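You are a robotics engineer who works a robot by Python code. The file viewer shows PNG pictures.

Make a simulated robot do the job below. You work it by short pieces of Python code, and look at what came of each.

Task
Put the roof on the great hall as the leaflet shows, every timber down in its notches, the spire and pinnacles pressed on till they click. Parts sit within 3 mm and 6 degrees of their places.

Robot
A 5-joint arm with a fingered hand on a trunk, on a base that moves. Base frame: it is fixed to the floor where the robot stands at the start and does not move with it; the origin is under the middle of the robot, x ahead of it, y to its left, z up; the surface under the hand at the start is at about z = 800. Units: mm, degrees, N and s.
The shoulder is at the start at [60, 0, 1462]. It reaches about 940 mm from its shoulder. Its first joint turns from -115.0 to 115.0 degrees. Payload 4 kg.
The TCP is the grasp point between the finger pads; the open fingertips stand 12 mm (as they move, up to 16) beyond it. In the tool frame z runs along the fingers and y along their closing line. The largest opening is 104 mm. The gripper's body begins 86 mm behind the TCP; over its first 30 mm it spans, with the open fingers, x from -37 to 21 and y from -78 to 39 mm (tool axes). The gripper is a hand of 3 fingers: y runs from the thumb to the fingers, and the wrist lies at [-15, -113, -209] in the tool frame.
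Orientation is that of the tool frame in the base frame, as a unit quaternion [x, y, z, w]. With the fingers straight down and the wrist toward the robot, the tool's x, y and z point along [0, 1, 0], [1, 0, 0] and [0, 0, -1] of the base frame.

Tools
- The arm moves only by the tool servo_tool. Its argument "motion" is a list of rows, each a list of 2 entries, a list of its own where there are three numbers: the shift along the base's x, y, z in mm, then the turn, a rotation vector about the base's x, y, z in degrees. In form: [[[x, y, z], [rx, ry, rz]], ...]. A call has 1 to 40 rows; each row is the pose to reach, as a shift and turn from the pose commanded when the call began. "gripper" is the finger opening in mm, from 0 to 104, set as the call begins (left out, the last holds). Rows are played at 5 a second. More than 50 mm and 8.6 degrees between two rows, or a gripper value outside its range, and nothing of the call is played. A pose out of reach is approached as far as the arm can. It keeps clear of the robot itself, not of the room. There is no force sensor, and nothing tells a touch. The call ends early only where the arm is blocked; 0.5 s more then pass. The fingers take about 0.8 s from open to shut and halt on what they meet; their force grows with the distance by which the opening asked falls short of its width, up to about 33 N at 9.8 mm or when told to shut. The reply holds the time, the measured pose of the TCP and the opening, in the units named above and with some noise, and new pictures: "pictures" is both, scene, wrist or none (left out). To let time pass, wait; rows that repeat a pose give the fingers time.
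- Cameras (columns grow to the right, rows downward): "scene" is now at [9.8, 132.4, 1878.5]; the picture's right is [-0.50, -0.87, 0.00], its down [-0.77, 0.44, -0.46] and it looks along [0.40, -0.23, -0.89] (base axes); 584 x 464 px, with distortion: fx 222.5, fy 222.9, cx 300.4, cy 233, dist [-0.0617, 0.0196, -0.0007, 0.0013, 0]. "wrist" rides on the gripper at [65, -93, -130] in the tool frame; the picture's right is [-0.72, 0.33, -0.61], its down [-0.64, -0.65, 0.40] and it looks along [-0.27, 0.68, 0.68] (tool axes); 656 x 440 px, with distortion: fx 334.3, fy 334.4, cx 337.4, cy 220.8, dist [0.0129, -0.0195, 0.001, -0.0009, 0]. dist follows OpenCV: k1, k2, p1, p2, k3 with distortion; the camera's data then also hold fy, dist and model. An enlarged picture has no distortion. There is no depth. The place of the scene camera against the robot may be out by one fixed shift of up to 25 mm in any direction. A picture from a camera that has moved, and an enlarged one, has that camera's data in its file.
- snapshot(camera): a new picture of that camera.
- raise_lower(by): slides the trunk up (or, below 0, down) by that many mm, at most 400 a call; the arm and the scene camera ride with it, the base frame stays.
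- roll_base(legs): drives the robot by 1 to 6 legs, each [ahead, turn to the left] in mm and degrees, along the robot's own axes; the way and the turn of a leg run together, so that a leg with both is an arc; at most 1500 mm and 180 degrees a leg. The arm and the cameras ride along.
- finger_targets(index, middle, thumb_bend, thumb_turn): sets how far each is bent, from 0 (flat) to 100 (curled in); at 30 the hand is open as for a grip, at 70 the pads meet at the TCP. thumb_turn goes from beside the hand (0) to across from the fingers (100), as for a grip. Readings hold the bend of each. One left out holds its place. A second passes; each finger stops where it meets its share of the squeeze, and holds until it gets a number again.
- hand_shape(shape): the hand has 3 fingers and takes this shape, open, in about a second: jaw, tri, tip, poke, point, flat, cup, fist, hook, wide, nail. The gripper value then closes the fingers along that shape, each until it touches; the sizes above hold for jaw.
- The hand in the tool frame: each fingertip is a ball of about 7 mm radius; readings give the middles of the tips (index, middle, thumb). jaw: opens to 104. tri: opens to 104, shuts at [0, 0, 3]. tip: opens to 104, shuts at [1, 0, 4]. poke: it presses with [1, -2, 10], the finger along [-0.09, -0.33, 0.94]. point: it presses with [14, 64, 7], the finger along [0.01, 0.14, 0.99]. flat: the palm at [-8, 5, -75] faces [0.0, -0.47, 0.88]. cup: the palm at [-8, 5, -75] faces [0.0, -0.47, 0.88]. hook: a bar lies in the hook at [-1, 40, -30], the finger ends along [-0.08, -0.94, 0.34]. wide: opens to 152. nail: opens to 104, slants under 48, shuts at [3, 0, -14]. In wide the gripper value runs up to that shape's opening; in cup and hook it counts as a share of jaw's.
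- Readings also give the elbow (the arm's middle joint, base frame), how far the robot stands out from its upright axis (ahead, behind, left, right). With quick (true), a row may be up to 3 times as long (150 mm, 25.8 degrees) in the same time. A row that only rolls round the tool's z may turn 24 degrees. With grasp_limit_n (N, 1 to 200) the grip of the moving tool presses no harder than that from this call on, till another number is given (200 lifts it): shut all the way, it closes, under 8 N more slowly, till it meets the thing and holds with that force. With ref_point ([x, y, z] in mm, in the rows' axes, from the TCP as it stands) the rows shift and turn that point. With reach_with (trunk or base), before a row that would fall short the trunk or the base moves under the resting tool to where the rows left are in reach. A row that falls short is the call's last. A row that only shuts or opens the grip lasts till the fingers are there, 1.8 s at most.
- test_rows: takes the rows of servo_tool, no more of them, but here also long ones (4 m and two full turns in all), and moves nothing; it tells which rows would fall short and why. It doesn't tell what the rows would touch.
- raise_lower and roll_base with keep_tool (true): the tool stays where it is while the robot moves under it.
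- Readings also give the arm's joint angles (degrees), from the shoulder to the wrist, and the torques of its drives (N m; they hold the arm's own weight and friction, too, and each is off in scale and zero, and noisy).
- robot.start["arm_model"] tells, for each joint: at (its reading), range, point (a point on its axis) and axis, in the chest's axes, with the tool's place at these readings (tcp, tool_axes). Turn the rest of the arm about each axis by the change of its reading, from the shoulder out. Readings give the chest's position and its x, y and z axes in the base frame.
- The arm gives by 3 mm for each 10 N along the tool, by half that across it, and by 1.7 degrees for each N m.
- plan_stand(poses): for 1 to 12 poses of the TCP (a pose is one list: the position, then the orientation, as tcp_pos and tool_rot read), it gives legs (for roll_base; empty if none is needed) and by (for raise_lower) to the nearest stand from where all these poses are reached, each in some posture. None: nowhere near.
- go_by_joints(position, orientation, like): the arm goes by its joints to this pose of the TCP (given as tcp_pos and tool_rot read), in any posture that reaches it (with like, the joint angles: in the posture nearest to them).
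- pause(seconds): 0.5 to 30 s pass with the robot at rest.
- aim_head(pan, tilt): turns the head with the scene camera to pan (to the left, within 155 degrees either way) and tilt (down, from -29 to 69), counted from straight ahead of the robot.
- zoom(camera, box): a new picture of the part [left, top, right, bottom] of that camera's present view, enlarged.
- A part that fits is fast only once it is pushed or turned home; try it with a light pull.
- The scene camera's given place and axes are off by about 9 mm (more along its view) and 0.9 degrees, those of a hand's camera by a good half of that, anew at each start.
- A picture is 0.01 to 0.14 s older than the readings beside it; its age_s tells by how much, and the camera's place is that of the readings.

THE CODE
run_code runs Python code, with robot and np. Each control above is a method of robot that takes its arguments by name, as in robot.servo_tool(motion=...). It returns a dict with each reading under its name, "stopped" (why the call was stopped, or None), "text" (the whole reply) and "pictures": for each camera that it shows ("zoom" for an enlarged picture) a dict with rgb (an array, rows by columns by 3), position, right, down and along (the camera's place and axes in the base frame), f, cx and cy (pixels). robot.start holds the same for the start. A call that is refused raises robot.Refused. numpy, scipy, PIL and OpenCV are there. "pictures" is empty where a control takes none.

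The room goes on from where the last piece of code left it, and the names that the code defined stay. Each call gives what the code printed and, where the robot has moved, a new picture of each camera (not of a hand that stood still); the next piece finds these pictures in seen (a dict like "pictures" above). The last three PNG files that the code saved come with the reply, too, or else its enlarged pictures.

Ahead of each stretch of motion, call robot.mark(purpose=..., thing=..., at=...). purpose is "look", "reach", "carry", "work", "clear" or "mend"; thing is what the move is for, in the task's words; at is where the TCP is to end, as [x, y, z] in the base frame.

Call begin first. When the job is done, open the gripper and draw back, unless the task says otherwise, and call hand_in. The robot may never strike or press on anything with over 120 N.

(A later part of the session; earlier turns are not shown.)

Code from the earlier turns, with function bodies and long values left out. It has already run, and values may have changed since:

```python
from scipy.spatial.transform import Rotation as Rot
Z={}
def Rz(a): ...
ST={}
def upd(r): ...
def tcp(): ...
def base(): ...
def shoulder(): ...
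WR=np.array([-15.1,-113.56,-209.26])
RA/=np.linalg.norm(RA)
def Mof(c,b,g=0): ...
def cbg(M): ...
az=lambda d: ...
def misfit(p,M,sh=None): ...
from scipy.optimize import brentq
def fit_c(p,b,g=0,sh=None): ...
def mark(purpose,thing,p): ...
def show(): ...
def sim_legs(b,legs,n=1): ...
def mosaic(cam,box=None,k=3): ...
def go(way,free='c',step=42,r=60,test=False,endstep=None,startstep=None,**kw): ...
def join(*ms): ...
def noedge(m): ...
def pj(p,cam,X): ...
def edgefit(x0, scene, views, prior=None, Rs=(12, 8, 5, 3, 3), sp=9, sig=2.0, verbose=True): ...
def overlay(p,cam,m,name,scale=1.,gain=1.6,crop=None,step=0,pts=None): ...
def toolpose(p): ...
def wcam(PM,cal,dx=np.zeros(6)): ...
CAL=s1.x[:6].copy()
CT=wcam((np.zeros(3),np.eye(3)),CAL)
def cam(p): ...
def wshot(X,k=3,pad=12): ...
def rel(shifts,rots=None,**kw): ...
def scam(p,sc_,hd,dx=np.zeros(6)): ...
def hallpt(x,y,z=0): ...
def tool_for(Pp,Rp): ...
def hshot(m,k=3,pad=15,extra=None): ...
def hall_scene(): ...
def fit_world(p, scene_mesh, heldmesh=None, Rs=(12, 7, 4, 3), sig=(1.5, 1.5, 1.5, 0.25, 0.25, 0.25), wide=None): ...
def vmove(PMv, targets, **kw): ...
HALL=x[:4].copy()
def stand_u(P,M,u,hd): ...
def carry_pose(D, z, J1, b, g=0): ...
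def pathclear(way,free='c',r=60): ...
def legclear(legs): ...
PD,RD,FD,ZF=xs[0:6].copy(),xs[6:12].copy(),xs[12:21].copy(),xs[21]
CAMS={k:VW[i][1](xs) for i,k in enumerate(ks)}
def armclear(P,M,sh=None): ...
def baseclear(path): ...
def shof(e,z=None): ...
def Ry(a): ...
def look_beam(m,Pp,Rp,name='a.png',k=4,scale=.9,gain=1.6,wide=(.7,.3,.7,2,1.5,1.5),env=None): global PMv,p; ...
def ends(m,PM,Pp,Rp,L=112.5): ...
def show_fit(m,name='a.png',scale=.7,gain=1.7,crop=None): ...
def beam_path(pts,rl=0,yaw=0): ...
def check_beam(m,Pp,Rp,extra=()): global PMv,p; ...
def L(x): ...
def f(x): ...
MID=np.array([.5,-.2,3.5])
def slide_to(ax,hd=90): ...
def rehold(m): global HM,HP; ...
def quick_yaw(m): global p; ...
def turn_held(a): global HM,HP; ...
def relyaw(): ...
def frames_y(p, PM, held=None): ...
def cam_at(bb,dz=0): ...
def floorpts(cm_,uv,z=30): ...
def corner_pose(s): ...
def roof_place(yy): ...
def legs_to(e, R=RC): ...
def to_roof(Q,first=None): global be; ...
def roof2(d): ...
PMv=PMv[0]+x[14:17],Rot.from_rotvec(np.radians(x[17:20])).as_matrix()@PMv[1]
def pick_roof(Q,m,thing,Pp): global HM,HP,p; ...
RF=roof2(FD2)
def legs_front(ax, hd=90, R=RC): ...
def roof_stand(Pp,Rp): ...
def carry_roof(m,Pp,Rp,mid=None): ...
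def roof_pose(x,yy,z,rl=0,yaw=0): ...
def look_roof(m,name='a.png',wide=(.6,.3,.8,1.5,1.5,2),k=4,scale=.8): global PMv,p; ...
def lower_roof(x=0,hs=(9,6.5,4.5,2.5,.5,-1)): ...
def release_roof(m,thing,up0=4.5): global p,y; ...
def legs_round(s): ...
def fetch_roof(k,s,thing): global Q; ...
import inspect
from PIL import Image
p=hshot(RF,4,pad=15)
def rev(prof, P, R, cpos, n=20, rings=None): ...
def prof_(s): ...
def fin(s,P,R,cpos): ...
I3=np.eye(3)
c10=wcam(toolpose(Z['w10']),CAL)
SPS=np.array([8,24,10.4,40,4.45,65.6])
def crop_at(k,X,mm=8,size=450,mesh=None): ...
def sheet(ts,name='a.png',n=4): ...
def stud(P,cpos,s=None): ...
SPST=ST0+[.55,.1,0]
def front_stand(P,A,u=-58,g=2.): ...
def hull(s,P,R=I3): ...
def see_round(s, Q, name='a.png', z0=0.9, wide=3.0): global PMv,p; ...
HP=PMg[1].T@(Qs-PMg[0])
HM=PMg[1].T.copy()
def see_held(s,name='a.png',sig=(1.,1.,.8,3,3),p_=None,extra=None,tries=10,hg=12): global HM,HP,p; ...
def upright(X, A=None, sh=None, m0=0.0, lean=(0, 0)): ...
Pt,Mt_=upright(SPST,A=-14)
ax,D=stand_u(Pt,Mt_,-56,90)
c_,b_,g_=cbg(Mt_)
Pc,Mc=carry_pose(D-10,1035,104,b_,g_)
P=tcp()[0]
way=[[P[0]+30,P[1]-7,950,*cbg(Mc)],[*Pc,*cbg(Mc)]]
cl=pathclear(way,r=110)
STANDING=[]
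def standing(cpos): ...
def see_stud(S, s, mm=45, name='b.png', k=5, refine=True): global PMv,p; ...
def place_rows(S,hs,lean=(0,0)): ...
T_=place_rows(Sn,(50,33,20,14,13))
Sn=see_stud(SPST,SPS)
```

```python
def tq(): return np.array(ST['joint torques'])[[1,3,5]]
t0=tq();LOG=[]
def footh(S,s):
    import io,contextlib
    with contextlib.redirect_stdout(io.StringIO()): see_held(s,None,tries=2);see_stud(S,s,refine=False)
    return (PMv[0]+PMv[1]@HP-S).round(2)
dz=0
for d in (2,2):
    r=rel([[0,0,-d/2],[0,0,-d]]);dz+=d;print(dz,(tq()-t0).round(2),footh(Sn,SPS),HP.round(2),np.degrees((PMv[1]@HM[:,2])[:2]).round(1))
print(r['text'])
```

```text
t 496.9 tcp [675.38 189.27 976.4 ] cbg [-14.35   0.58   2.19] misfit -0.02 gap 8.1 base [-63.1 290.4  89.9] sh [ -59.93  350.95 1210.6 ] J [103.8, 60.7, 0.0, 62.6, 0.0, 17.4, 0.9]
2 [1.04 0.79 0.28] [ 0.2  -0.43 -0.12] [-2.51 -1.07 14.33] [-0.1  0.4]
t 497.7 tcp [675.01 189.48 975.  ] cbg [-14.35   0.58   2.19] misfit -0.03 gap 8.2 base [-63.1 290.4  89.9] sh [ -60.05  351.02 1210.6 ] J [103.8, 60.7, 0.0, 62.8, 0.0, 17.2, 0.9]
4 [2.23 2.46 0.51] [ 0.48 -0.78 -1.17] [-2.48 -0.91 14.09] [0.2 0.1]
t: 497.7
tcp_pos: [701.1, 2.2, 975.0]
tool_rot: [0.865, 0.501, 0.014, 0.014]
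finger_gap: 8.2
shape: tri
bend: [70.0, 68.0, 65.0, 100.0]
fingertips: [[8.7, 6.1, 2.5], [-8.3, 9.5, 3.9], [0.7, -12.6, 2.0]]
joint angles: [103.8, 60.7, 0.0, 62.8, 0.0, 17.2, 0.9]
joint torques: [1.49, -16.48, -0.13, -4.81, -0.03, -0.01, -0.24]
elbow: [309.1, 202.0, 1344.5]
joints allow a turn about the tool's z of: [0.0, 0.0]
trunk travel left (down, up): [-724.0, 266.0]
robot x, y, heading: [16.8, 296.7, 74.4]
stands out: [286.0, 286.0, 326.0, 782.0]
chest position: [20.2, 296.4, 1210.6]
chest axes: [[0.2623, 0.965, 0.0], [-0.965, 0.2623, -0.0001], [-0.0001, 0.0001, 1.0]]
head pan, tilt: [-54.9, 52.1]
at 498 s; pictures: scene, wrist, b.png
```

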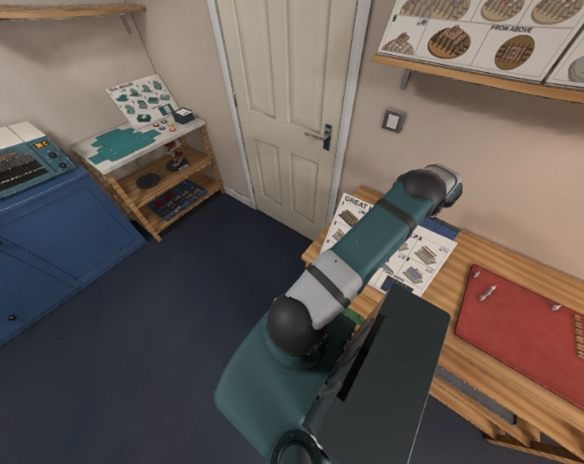

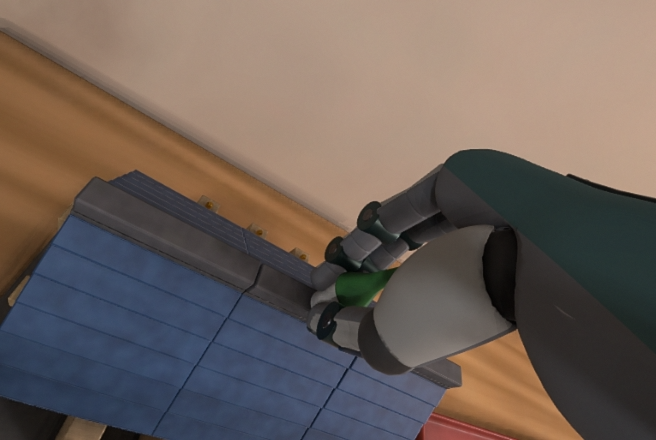

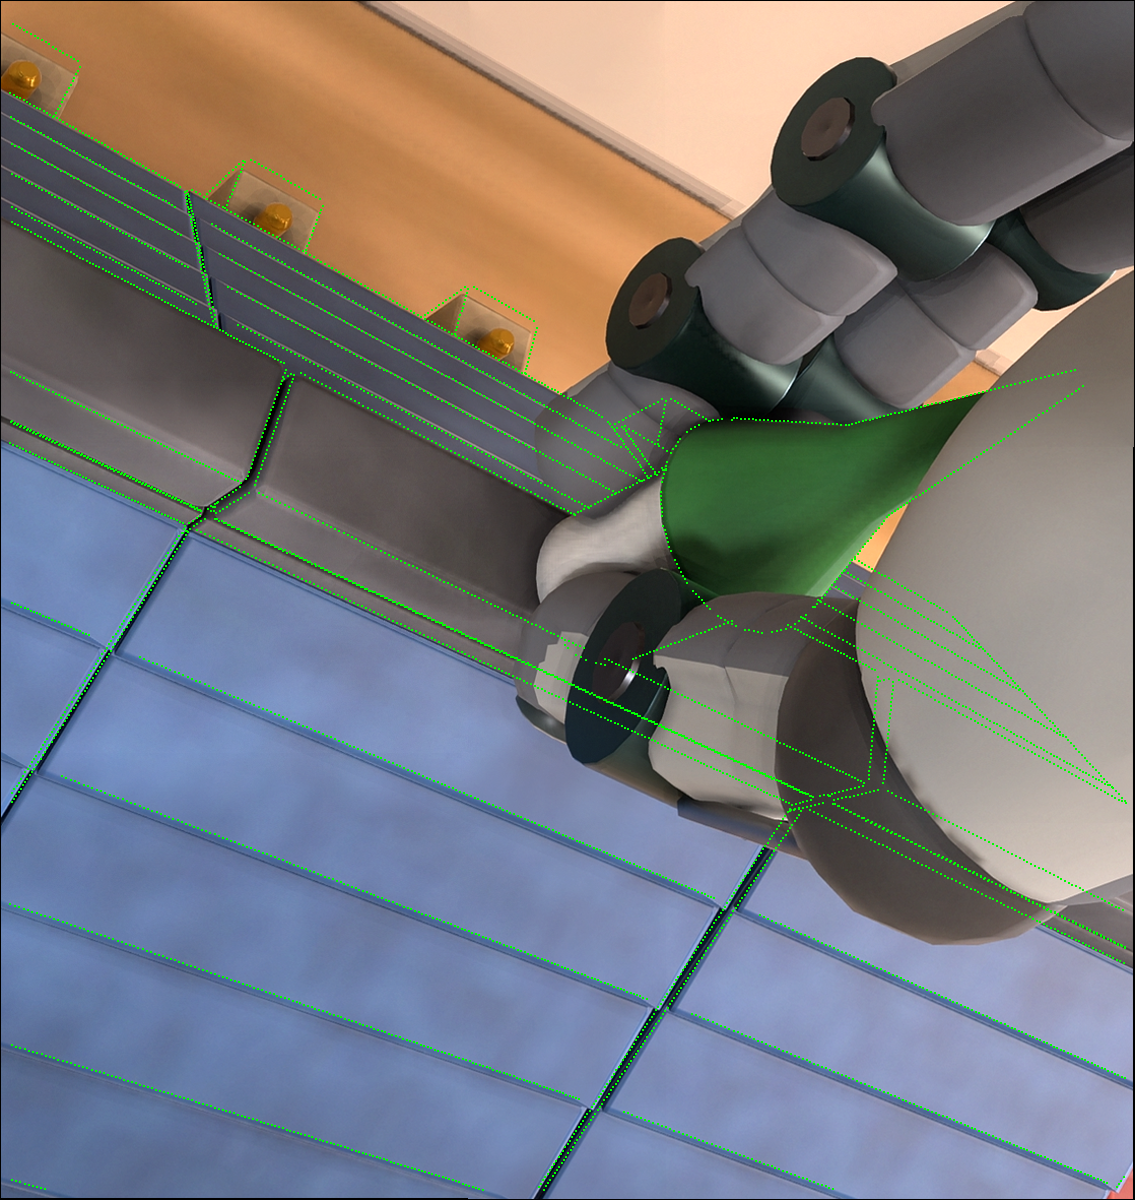

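```python
for d in (2,2):
    r=rel([[0,0,-d/2],[0,0,-d]]);dz+=d;print(dz,(tq()-t0).round(2),footh(Sn,SPS),HP.round(2),np.degrees((PMv[1]@HM[:,2])[:2]).round(1),ST['fingertips'])
```

```text
t 498.4 tcp [675.07 190.02 974.6 ] cbg [-14.26   0.62   2.35] misfit 0.08 gap 8.6 base [-63.1 290.4  89.9] sh [ -60.09  350.8  1211.3 ] J [103.8, 60.8, 0.0, 62.8, 0.0, 17.0, 1.0]
6 [3.99 3.72 0.78] [ 0.5  -0.79 -1.19] [-2.51 -0.91 13.72] [0.2 0.1] [[8.7, 6.1, 2.5], [-7.6, 9.9, 3.6], [0.4, -13.7, 1.6]]
t 498.9 tcp [675.7  189.98 974.9 ] cbg [-14.26   0.62   2.35] misfit 0.06 gap 8.7 base [-63.1 290.4  89.9] sh [ -60.31  350.84 1211.29] J [103.8, 60.9, 0.0, 62.6, 0.0, 17.1, 1.0]
8 [5.53 3.8  0.82] [ 0.46 -0.41 -1.09] [-2.5  -1.05 13.55] [0.2 0.3] [[9.3, 5.1, 3.2], [-9.6, 10.4, 3.3], [-0.4, -13.8, 2.4]]
at 499 s; pictures: scene, wrist, b.png
```

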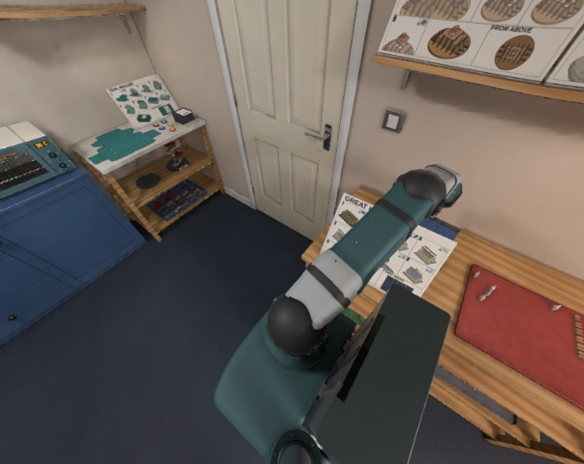

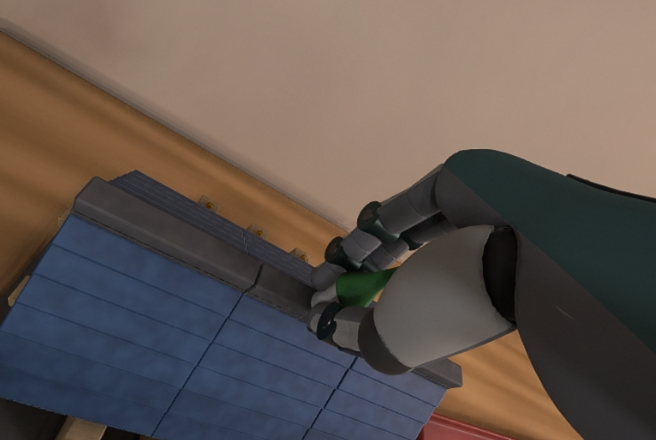

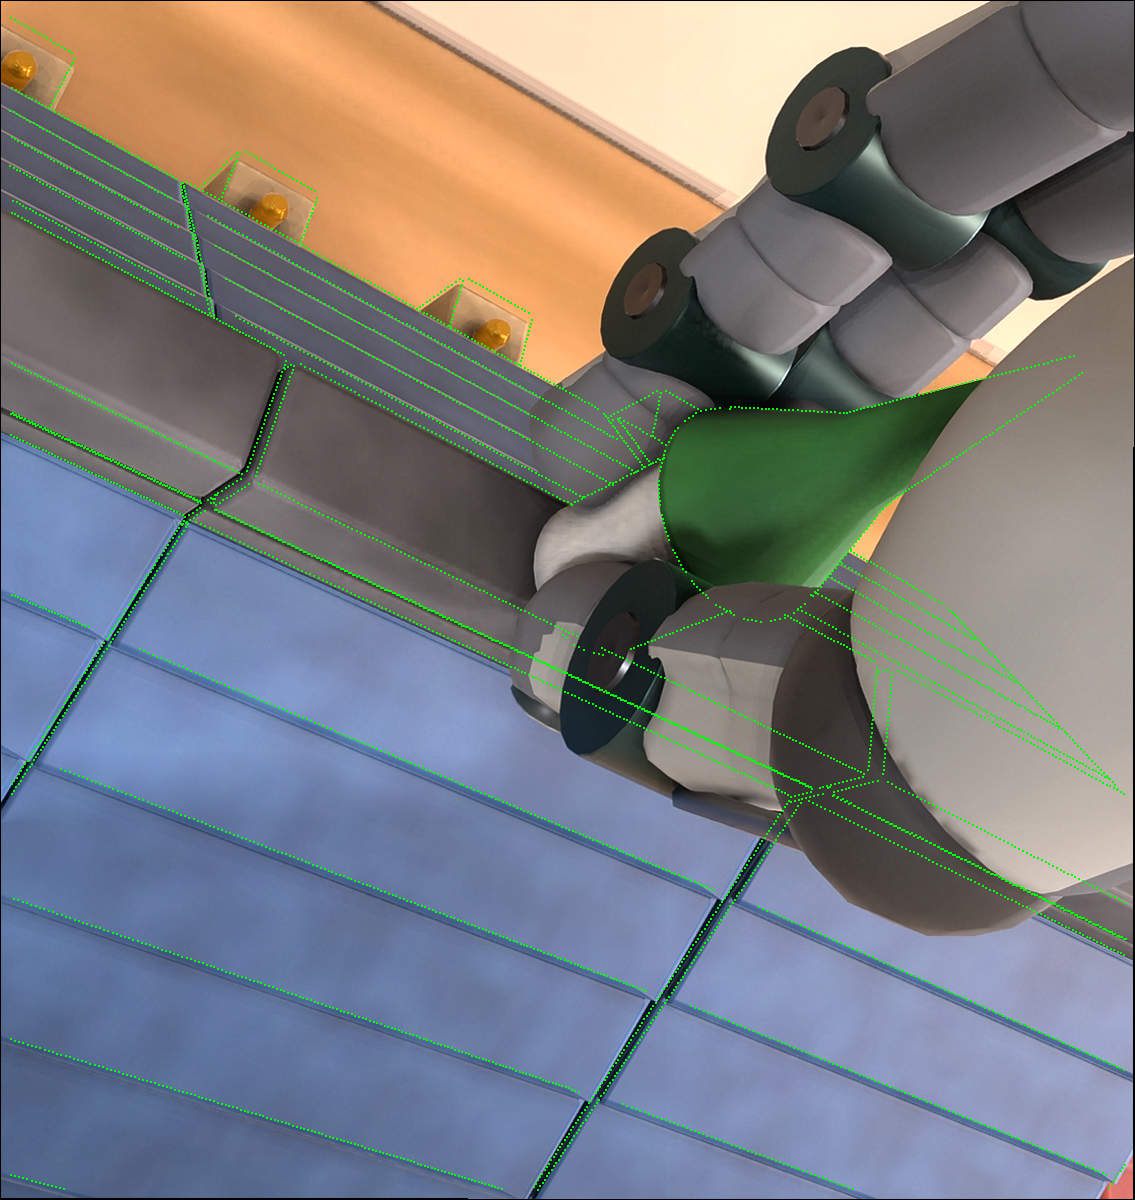

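```python
def zimg(box,g=2.4,s=1.4):
    z=robot.zoom(camera='wrist',box=box)['pictures']['zoom'];im=Image.fromarray(np.clip(z['rgb'].astype(float)*g,0,255).astype(np.uint8));return im.resize((int(im.width*s),int(im.height*s)),Image.LANCZOS)
i0=zimg([225,250,345,330])
r=rel([[0,0,4],[0,0,7],[0,0,8.8]]);dz-=8.8;print(dz,(tq()-t0).round(2),footh(Sn,SPS),HP.round(2),np.degrees((PMv[1]@HM[:,2])[:2]).round(1))
i1=zimg([225,250,345,330]);im=Image.new('RGB',(i0.width*2,i0.height));im.paste(i0,(0,0));im.paste(i1,(i0.width,0));im.save('a.png')
```

```text
t 499.8 tcp [674.94 190.5  977.  ] cbg [-14.25   0.58   2.19] misfit -0.08 gap 8.6 base [-63.1 290.4  89.9] sh [ -60.47  350.28 1210.91] J [103.8, 60.6, 0.0, 62.7, 0.0, 17.5, 1.0]
-0.8000000000000007 [-1.05 -0.38 -0.09] [ 0.29 -0.52  0.06] [-2.44 -1.19 14.16] [ 0.2 -0. ]
at 500 s; pictures: scene, wrist, b.png, a.png
```

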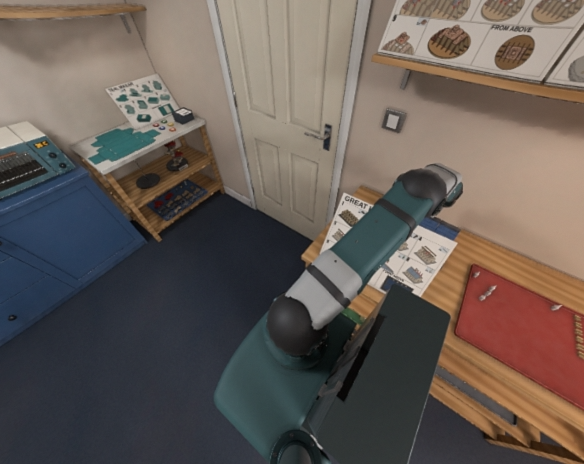

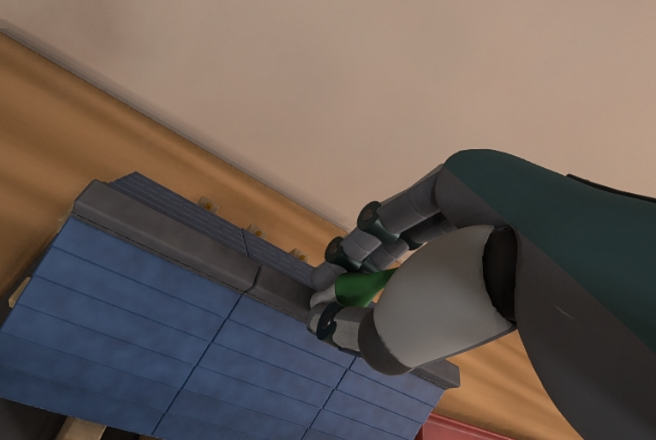

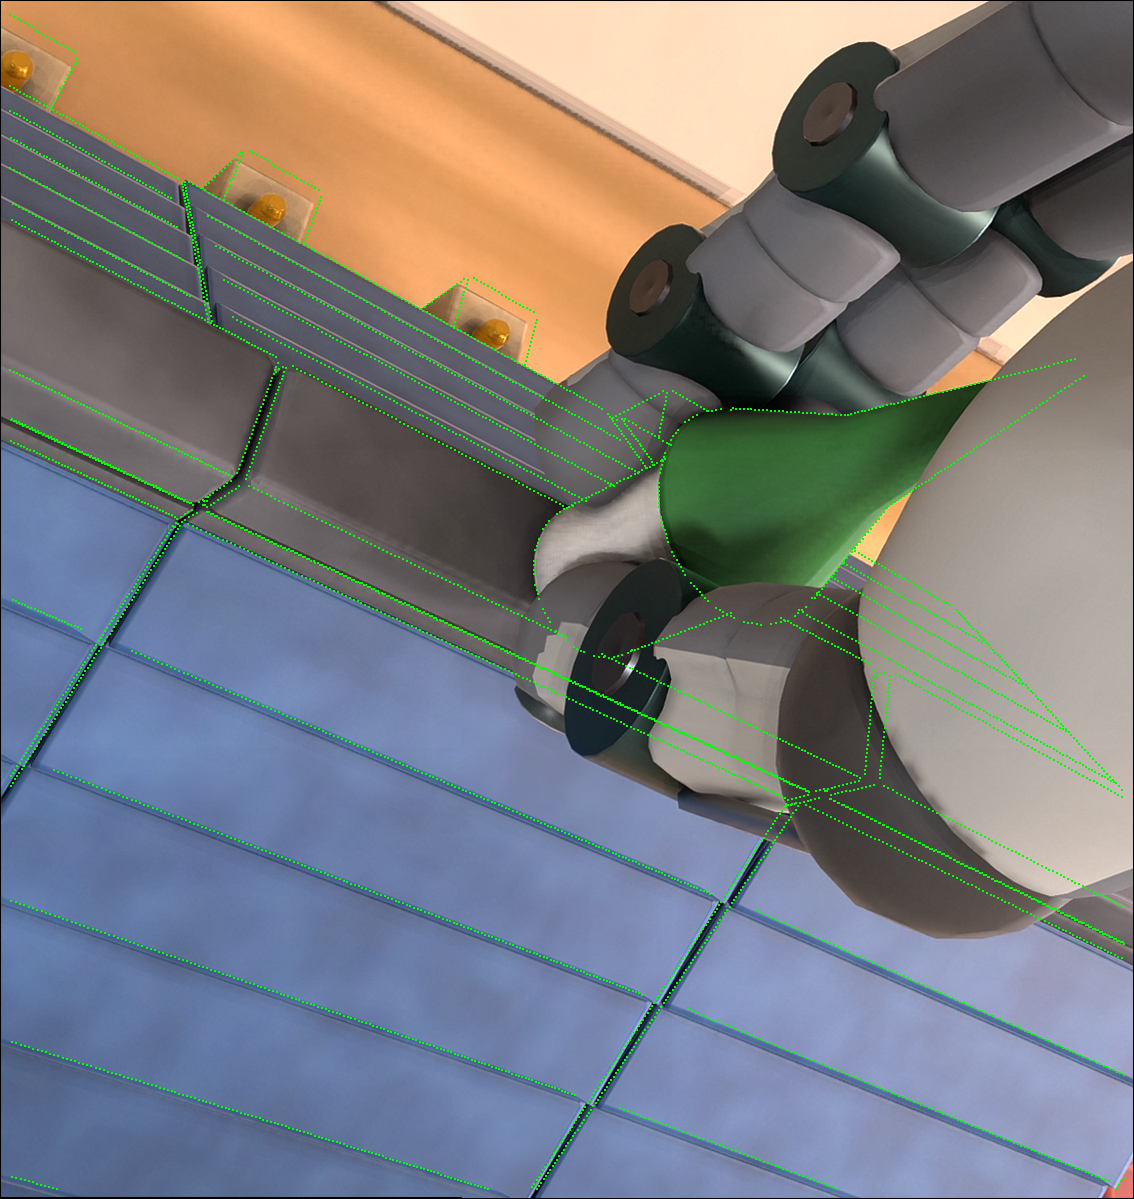

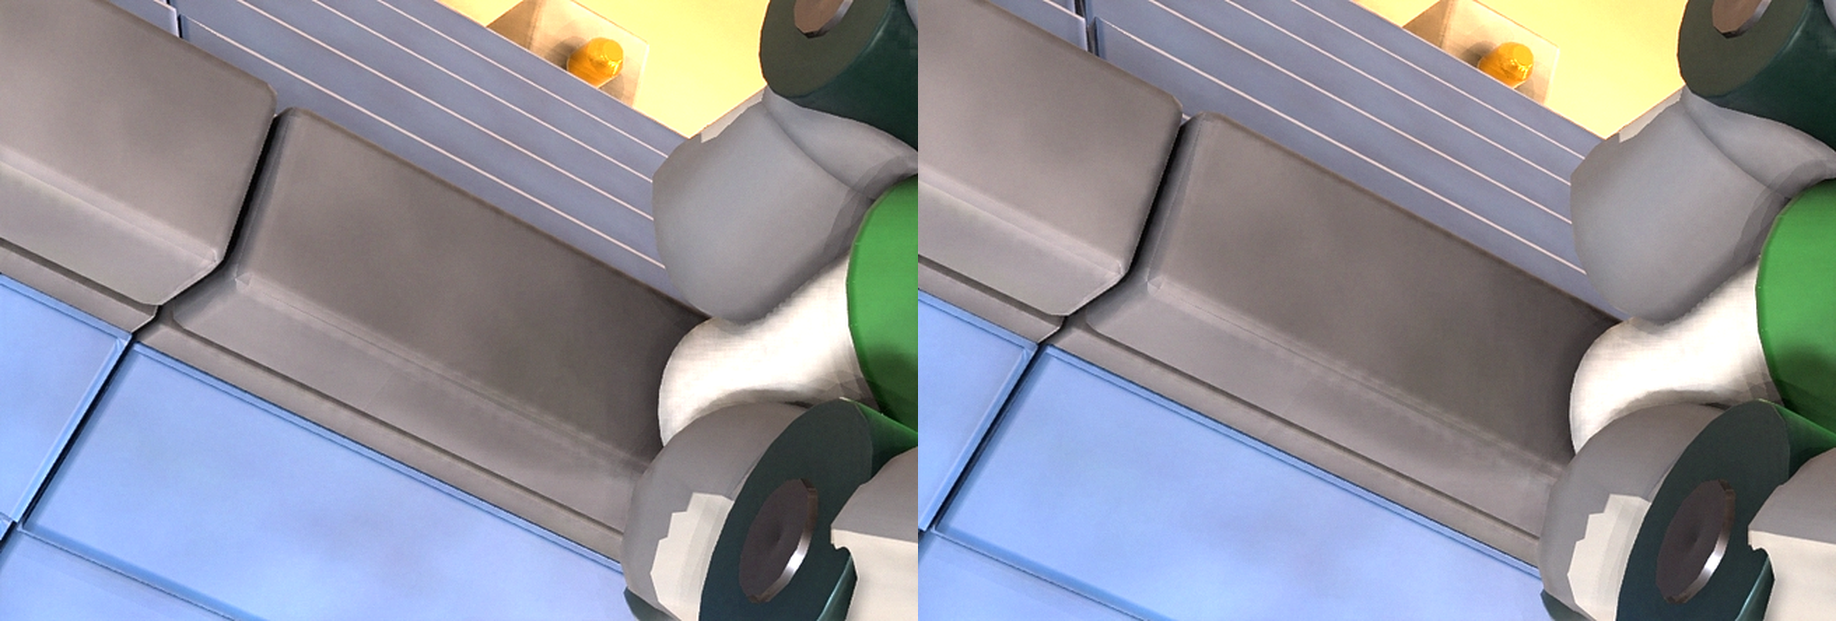

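```python
r=rel([[0,0,-1.8],[0,0,-3.2]]);dz+=3.2;print((tq()-t0).round(2))
mark('clear','spire',tcp()[0]+[0,0,75])
r=rel([[0,0,.3],[0,0,.6],[0,0,3],[0,0,16],[0,0,40],[0,0,64],[0,0,75]],gripper=32)
def check_round(s,S,name='a.png',mm=50,k=5,extra=()):
    global p,PMv
    X=np.r_[hull(s,S),[S+[a,b_,0] for a in(-mm,mm) for b_ in(-mm,mm)]];p=wshot(X,k);cp=wcam(toolpose(p),CAL)[0];env=join(hall_scene(),*standing(cp))
    PMv=fit_world(p,join(env,noedge(fin(s,S,I3,cp))),Rs=(18,12,7,4,3),sig=(2,2,1.2,.2,.2,.25));cm=wcam(PMv,CAL)
    R=lambda x:Rot.from_rotvec(np.radians([-x[4],x[3],0])).as_matrix();sc=lambda x:join(fin(s,S+x[:3],R(x),cm[0]),noedge(env))
    x,sd=edgefit(np.zeros(5),sc,[(p,lambda x:cm)],prior=lambda x:x/[.3,.3,2,2,2],Rs=(14,8,5,3),sp=4);print('part - seat',x,'sd',sd)
    overlay(p,cm,join(env,fin(s,S+x[:3],R(x),cm[0])),name,min(1.5,1200/max(p['rgb'].shape[:2])),gain=1.7);return x
SPST=Sn+[0.3,-.4,-1.1];x=check_round(SPS,SPST)
zimg([225,260,345,340],s=2).save('b.png')
```

```text
t 501.0 tcp [675.53 190.25 976.2 ] cbg [-14.26   0.62   2.35] misfit -0.02 gap 8.7 base [-63.1 290.4  89.9] sh [ -60.76  350.2  1211.11] J [103.8, 60.6, 0.0, 62.9, 0.0, 17.2, 1.0]
[1.01 1.07 0.22]
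t 503.6 tcp [ 675.54  188.69 1050.8 ] cbg [-14.25   0.58   2.19] misfit 0.07 gap 34.0 base [-63.1 290.4  89.9] sh [ -60.69  350.32 1211.  ] J [103.9, 54.1, 0.0, 62.5, 0.0, 24.2, 0.9]
fit: [(1501, 1578, 0.8)]
tool corr [ 1.08  0.73 -3.3  -0.23  0.36  0.22] sd [0.05 0.1  0.09 0.04 0.02 0.02]
fit: [(184, 185, 0.12)]
part - seat [ 0.12 -0.15 -0.31  0.32  0.35] sd [0.12 0.15 0.39 0.18 0.23]
at 504 s; pictures: scene, wrist, a.png, b.png
```

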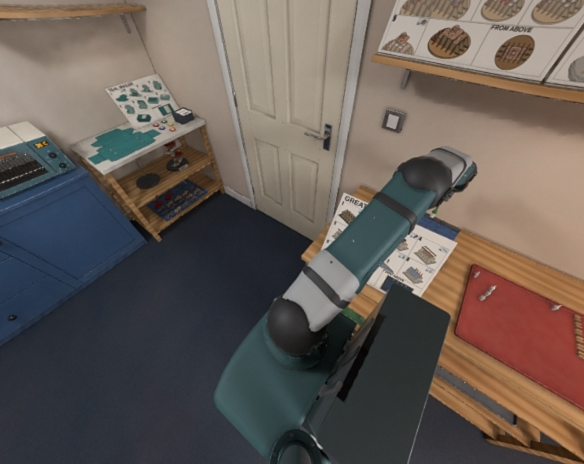

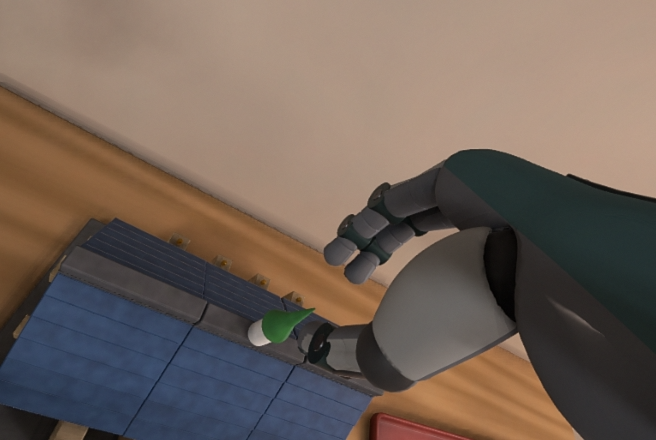

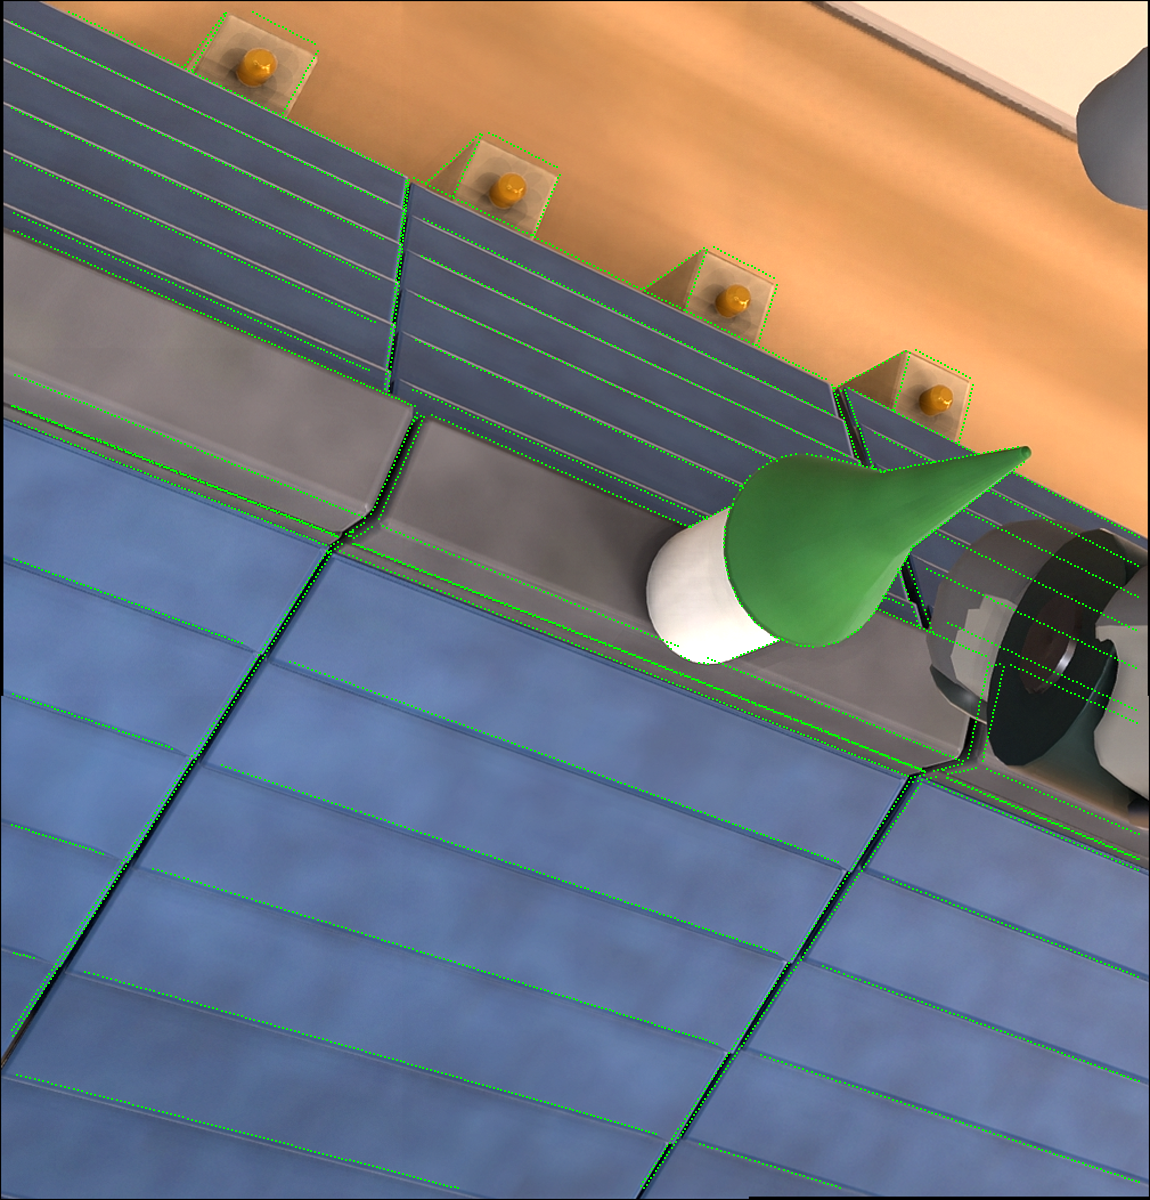

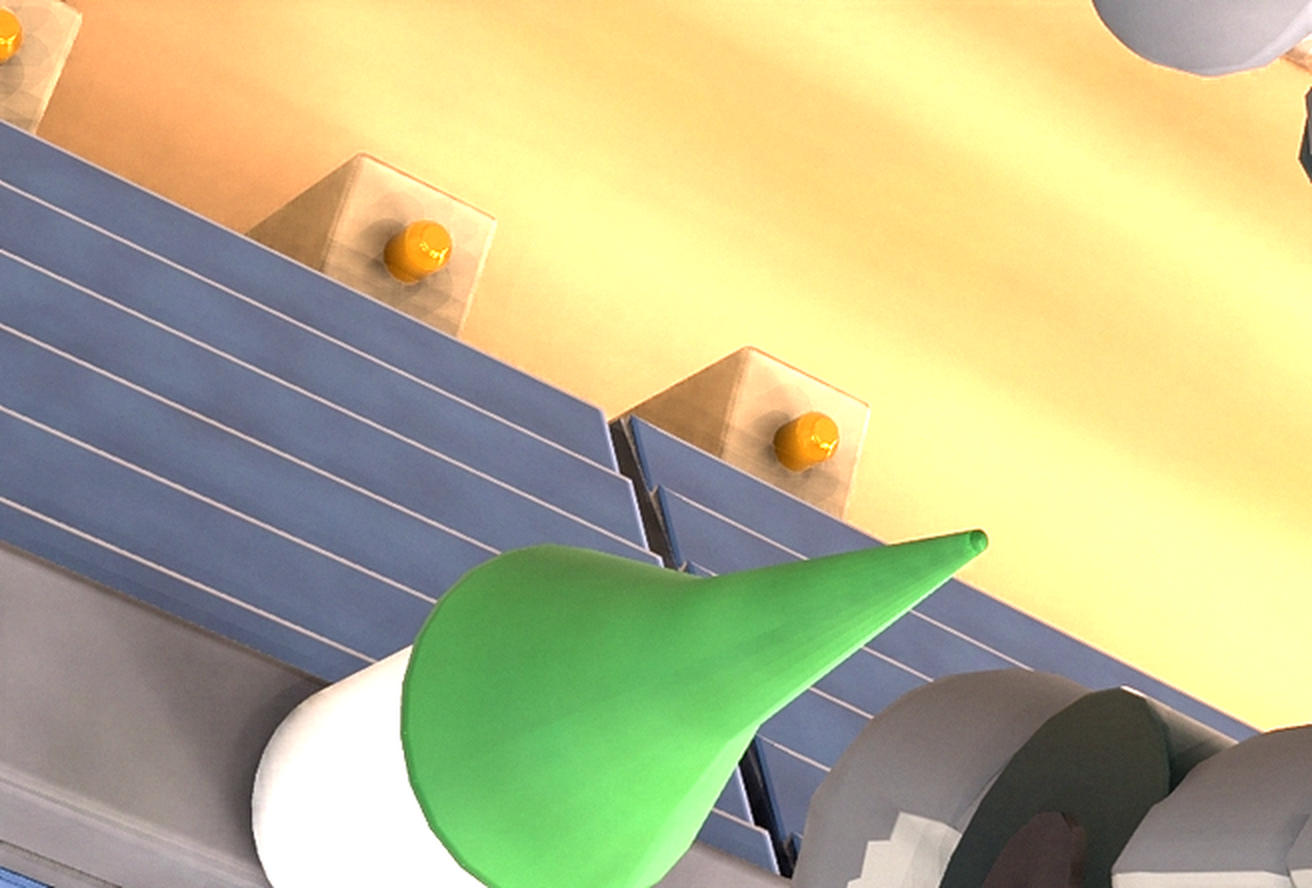

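```python
STANDING.append((SPS,SPST+x[:3]*[1,1,0],I3));Z['w15']=p;CAMS['w15']=wcam(PMv,CAL)
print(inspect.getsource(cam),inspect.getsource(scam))
ps=mosaic('scene',[400,125,497,202],6);c_=cam(ps);P,M=tcp()
pts=[P+M@(WR+RA*L) for L in(0,40,80,110)]+[P,P+M@CT[0]]
for L in (60,100): pts+=[P+M@(WR+RA*L+[a,0,0]) for a in(-40,-20,20,40)]
overlay(ps,c_,None,'a.png',2.,gain=1.8,pts=pts)
p_=Z['w10'];rim=[]
overlay(p_,c10,None,'b.png',1,gain=1.5,pts=[[u,v,ZF+10] for u in(330,340,360,380,400,440,480) for v in(-560,-550)]+[[u,v,ZF+10] for u in(320,330) for v in(-540,-520,-500)])
```

```text
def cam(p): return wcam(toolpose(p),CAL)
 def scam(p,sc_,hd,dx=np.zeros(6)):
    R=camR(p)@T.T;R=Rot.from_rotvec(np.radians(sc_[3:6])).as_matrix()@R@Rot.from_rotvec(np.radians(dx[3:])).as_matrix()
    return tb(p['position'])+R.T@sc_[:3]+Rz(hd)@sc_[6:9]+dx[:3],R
at 504 s; pictures: a.png, b.png
```

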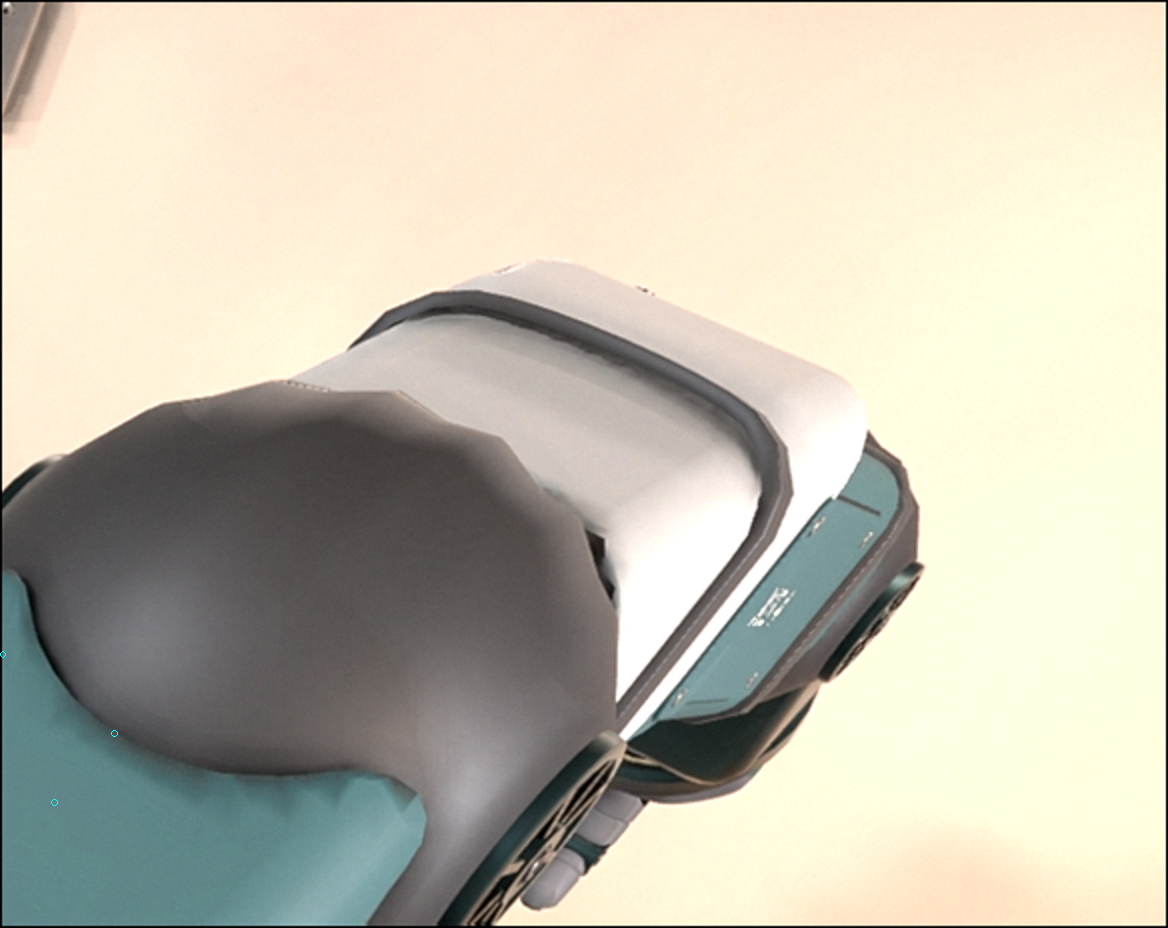

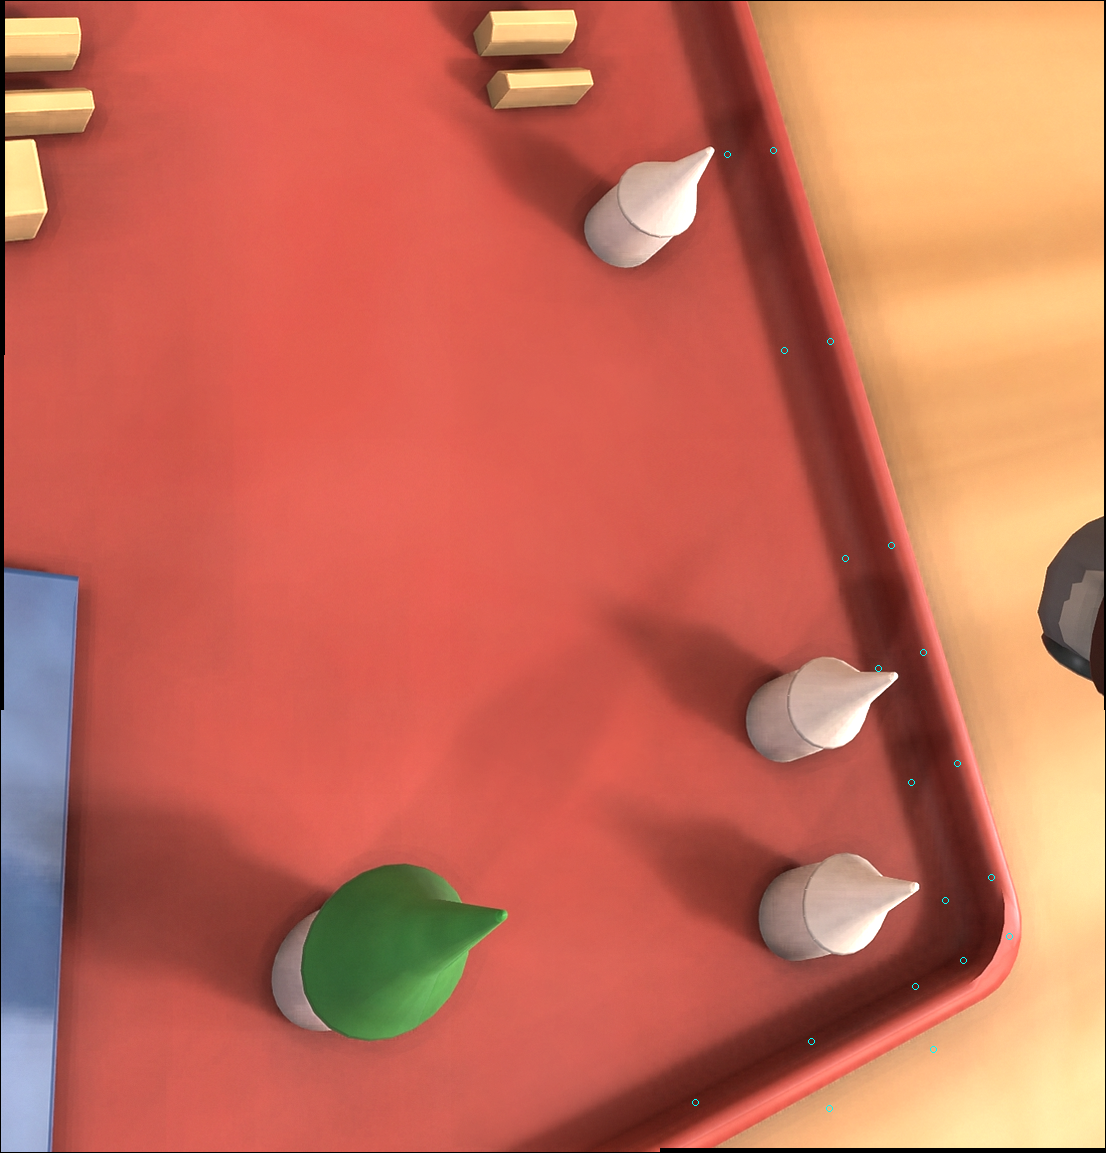

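```python
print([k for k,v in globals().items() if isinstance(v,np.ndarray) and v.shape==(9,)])
c_=scam(ps,np.zeros(9),base()[2]);tips=np.array(ST['fingertips'])
th=P+M@tips[2];u0=pj(ps,c_,th[None])[0];print(u0,[ (pj(ps,c_,(P+M@t)[None])[0]*2).round() for t in tips])
pts=[P+M@t for t in tips]
for L in (0,60,110): pts+=[P+M@(WR+RA*L+[a,0,0]) for a in(-60,-40,-20,0,20,40)]
overlay(ps,c_,None,'a.png',2.,gain=1.8,pts=pts)
```

```text
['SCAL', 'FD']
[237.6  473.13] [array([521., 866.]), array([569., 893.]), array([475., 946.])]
at 504 s; pictures: a.png
```

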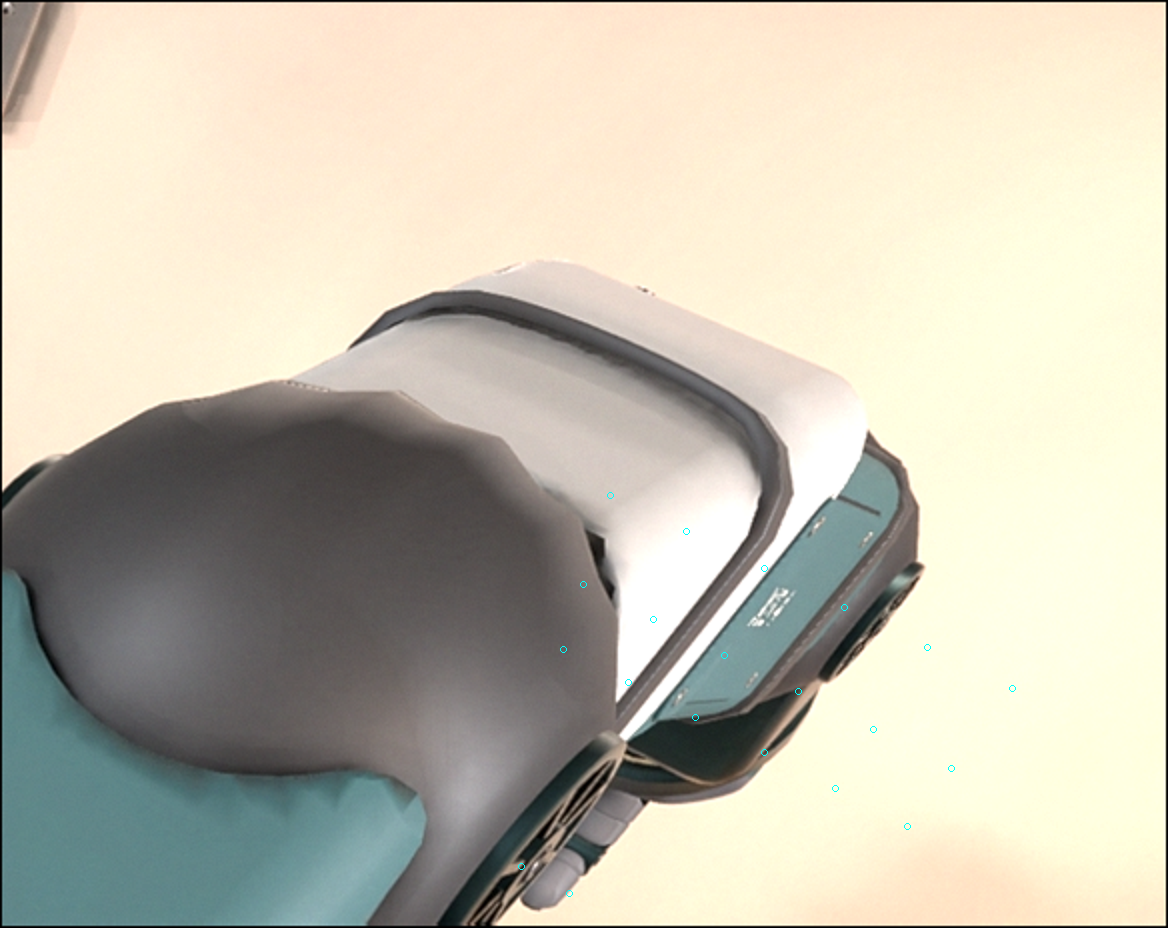

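```python
def handcaps(gap):
    i=np.array([.6,gap/2+7.8,3.9]);t=np.array([0,-gap/2-8.2,2.9]);k=(t[1]+16)/45;ip=t+[0,-12-k*18,-22];mc=np.array([0,-33+(t[1]+16)*.45,-47]);a=np.array
    C=[('index',i,i+[1.5,5,-17],7.2,8.5),('index',i+[1.5,5,-17],i+[3,15,-39],8.5,9.5),('index',i+[3,15,-39],a([8,22,-80.]),10,11),('thumb',t,ip,8,10.5),('thumb',ip,mc,10.5,11),('thenar',mc+[0,0,-5],a([-2,-28,-85.]),14.5,19),
       ('middle',a([-11,22,-80.]),a([-11,24,-36.]),10,9),('middle',a([-11,24,-36.]),a([-10,3,-26.]),9,8.5),('middle',a([-10,3,-26.]),a([-9,-3,-47.]),8.5,7),
       ('palm',a([-6,-40,-112.]),a([-2,14,-92.]),30,26),('wrist',WR+RA*105,WR,31,36),('camera',a([68,-93,-135.]),a([73,-107,-149.]),26,26),('camera',a([68,-93,-135.]),a([0,-60,-140.]),15,15)]
    return [n for n,*_ in C for _ in range(9)],np.array([a0*(1-s)+a1*s for _,a0,a1,_,_ in C for s in np.linspace(0,1,9)]),np.array([r0*(1-s)+r1*s for *_,r0,r1 in C for s in np.linspace(0,1,9)])
def polyd(X,poly):
    d=np.full(len(X),1e9)
    for a,b in zip(poly[:-1],poly[1:]):
        a,b=np.array(a,float),np.array(b,float);t=np.clip((X-a)@(b-a)/max((b-a)@(b-a),1e-9),0,1);d=np.minimum(d,np.linalg.norm(X-a-t[:,None]*(b-a),axis=1))
    return d
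def revd(X,s,P): return polyd(np.c_[np.linalg.norm(X[:,:2]-P[:2],axis=1),X[:,2]-P[2]],prof_(s))
print(np.unique(np.round(np.c_[np.abs(RF[0][:,1]),RF[0][:,2]],1),axis=0)[-6:])
def handclear(P,M,gap,others=None,hall=True):
    N,X,r=handcaps(gap);X=X@M.T+P;out={}
    def rec(k,d): j=np.argmin(d-r);out[k]=(round(float((d-r)[j]),1),N[j])
    for j,(s,Q,_) in enumerate(STANDING if others is None else others):
        if np.linalg.norm(Q[:2]-P[:2])<200: rec('spire' if s is SPS else 'pin%d'%j,revd(X,s,Q))
    if hall:
        H=(X-HALL[:3])@Rz(HALL[3]);rec('roof',polyd(np.c_[np.abs(H[:,0]),H[:,2]],[(0,77),(7,77),(8,64),(68,8),(68,1),(66,1),(66,-40)]));rec('wall',873-X[:,0])
    return out
STUDS={(i,j):hallpt(81.5*i,y_,-11.9) for i in(1,-1) for j,y_ in enumerate((-67.5,-22.5,22.5,67.5))}
for hd in(-10,-15,-20,-25,-30):
    v=brentq(lambda v:baseclear([535,v,hd])[0]-27,800,1000);print(hd,round(v),shof(np.array([535,v,hd]))[:2])
def trial(e,key,b,g,gap=21,sz=1111):
    sh=shof(np.array(e,float),sz);G=STUDS[key]+[0,0,12];P=G+[0,0,3.5];c=fit_c(P,b,g,sh);M=Mof(c,b,g);P=G-M@MID
    print(key,'b',b,'g',g,'c %.1f J1 %.0f reach %.0f'%(c,e[2]-az(M@RA),np.linalg.norm(P+M@WR-sh)),armclear(P,M,sh),handclear(P,M,gap))
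for b in(5,8,11):
    for j in(0,3): trial([535,905,-20],(1,j),b,4)
for e,b,g in(([535,905,-20],0,3),([535,905,-20],0,8),([500,905,-20],3,6),([460,905,-20],5,6),([460,905,-20],8,6)):
    for j in(0,3): trial(e,(-1,j),b,g)
```

```text
[[26.9 43.1]
 [36.9 33.1]
 [46.9 23.1]
 [56.9 13.1]
 [64.6 -0.4]
 [67.5  2.3]]
-10 939 [594.09 928.26]
-15 940 [592.96 924.66]
-20 939 [591.38 918.6 ]
-25 935 [589.38 910.13]
-30 929 [586.96 899.32]
(1, 0) b 5 g 4 c -85.6 J1 60 reach 655 [175, 164] {'spire': (-7.4, 'thenar'), 'roof': (-0.0, 'thumb'), 'wall': (44.2, 'camera')}
(1, 3) b 5 g 4 c -83.0 J1 57 reach 525 [186, 62] {'spire': (5.4, 'middle'), 'roof': (-1.1, 'thumb'), 'wall': (43.9, 'camera')}
(1, 0) b 8 g 4 c -89.4 J1 60 reach 652 [173, 162] {'spire': (-9.4, 'thenar'), 'roof': (0.9, 'thumb'), 'wall': (44.7, 'camera')}
(1, 3) b 8 g 4 c -86.7 J1 57 reach 523 [183, 62] {'spire': (1.5, 'middle'), 'roof': (-0.2, 'thumb'), 'wall': (44.2, 'camera')}
(1, 0) b 11 g 4 c -93.0 J1 60 reach 649 [171, 159] {'spire': (-11.6, 'thenar'), 'roof': (1.8, 'thumb'), 'wall': (45.8, 'camera')}
(1, 3) b 11 g 4 c -90.4 J1 57 reach 519 [180, 61] {'spire': (-1.7, 'middle'), 'roof': (0.7, 'thumb'), 'wall': (45.0, 'camera')}
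(-1, 0) b 0 g 3 c -91.2 J1 71 reach 637 [54, 149] {'spire': (8.4, 'thenar'), 'roof': (4.4, 'index'), 'wall': (181.9, 'camera')}
(-1, 3) b 0 g 3 c -90.9 J1 71 reach 503 [63, 66] {'spire': (11.9, 'index'), 'roof': (4.3, 'index'), 'wall': (176.4, 'camera')}
(-1, 0) b 0 g 8 c -91.2 J1 71 reach 620 [53, 138] {'spire': (6.0, 'thenar'), 'roof': (4.7, 'index'), 'wall': (181.6, 'camera')}
(-1, 3) b 0 g 8 c -90.9 J1 71 reach 486 [62, 65] {'spire': (15.4, 'index'), 'roof': (4.6, 'index'), 'wall': (176.2, 'camera')}
(-1, 0) b 3 g 6 c -92.3 J1 69 reach 626 [45, 150] {'spire': (10.2, 'thenar'), 'roof': (5.4, 'index'), 'wall': (187.5, 'camera')}
(-1, 3) b 3 g 6 c -91.5 J1 68 reach 492 [53, 77] {'spire': (17.2, 'index'), 'roof': (5.1, 'index'), 'wall': (183.2, 'camera')}
(-1, 0) b 5 g 6 c -91.8 J1 66 reach 628 [36, 162] {'spire': (13.2, 'thenar'), 'roof': (5.4, 'index'), 'wall': (194.2, 'camera')}
(-1, 3) b 5 g 6 c -90.3 J1 65 reach 495 [42, 94] {'spire': (18.9, 'index'), 'roof': (4.9, 'index'), 'wall': (191.1, 'camera')}
(-1, 0) b 8 g 6 c -95.4 J1 66 reach 626 [33, 162] {'spire': (14.7, 'thenar'), 'roof': (5.1, 'thumb'), 'wall': (195.0, 'camera')}
(-1, 3) b 8 g 6 c -94.0 J1 65 reach 492 [40, 95] {'spire': (23.0, 'index'), 'roof': (5.6, 'thumb'), 'wall': (191.8, 'camera')}
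at 504 s; pictures: none, as the robot has not moved
```

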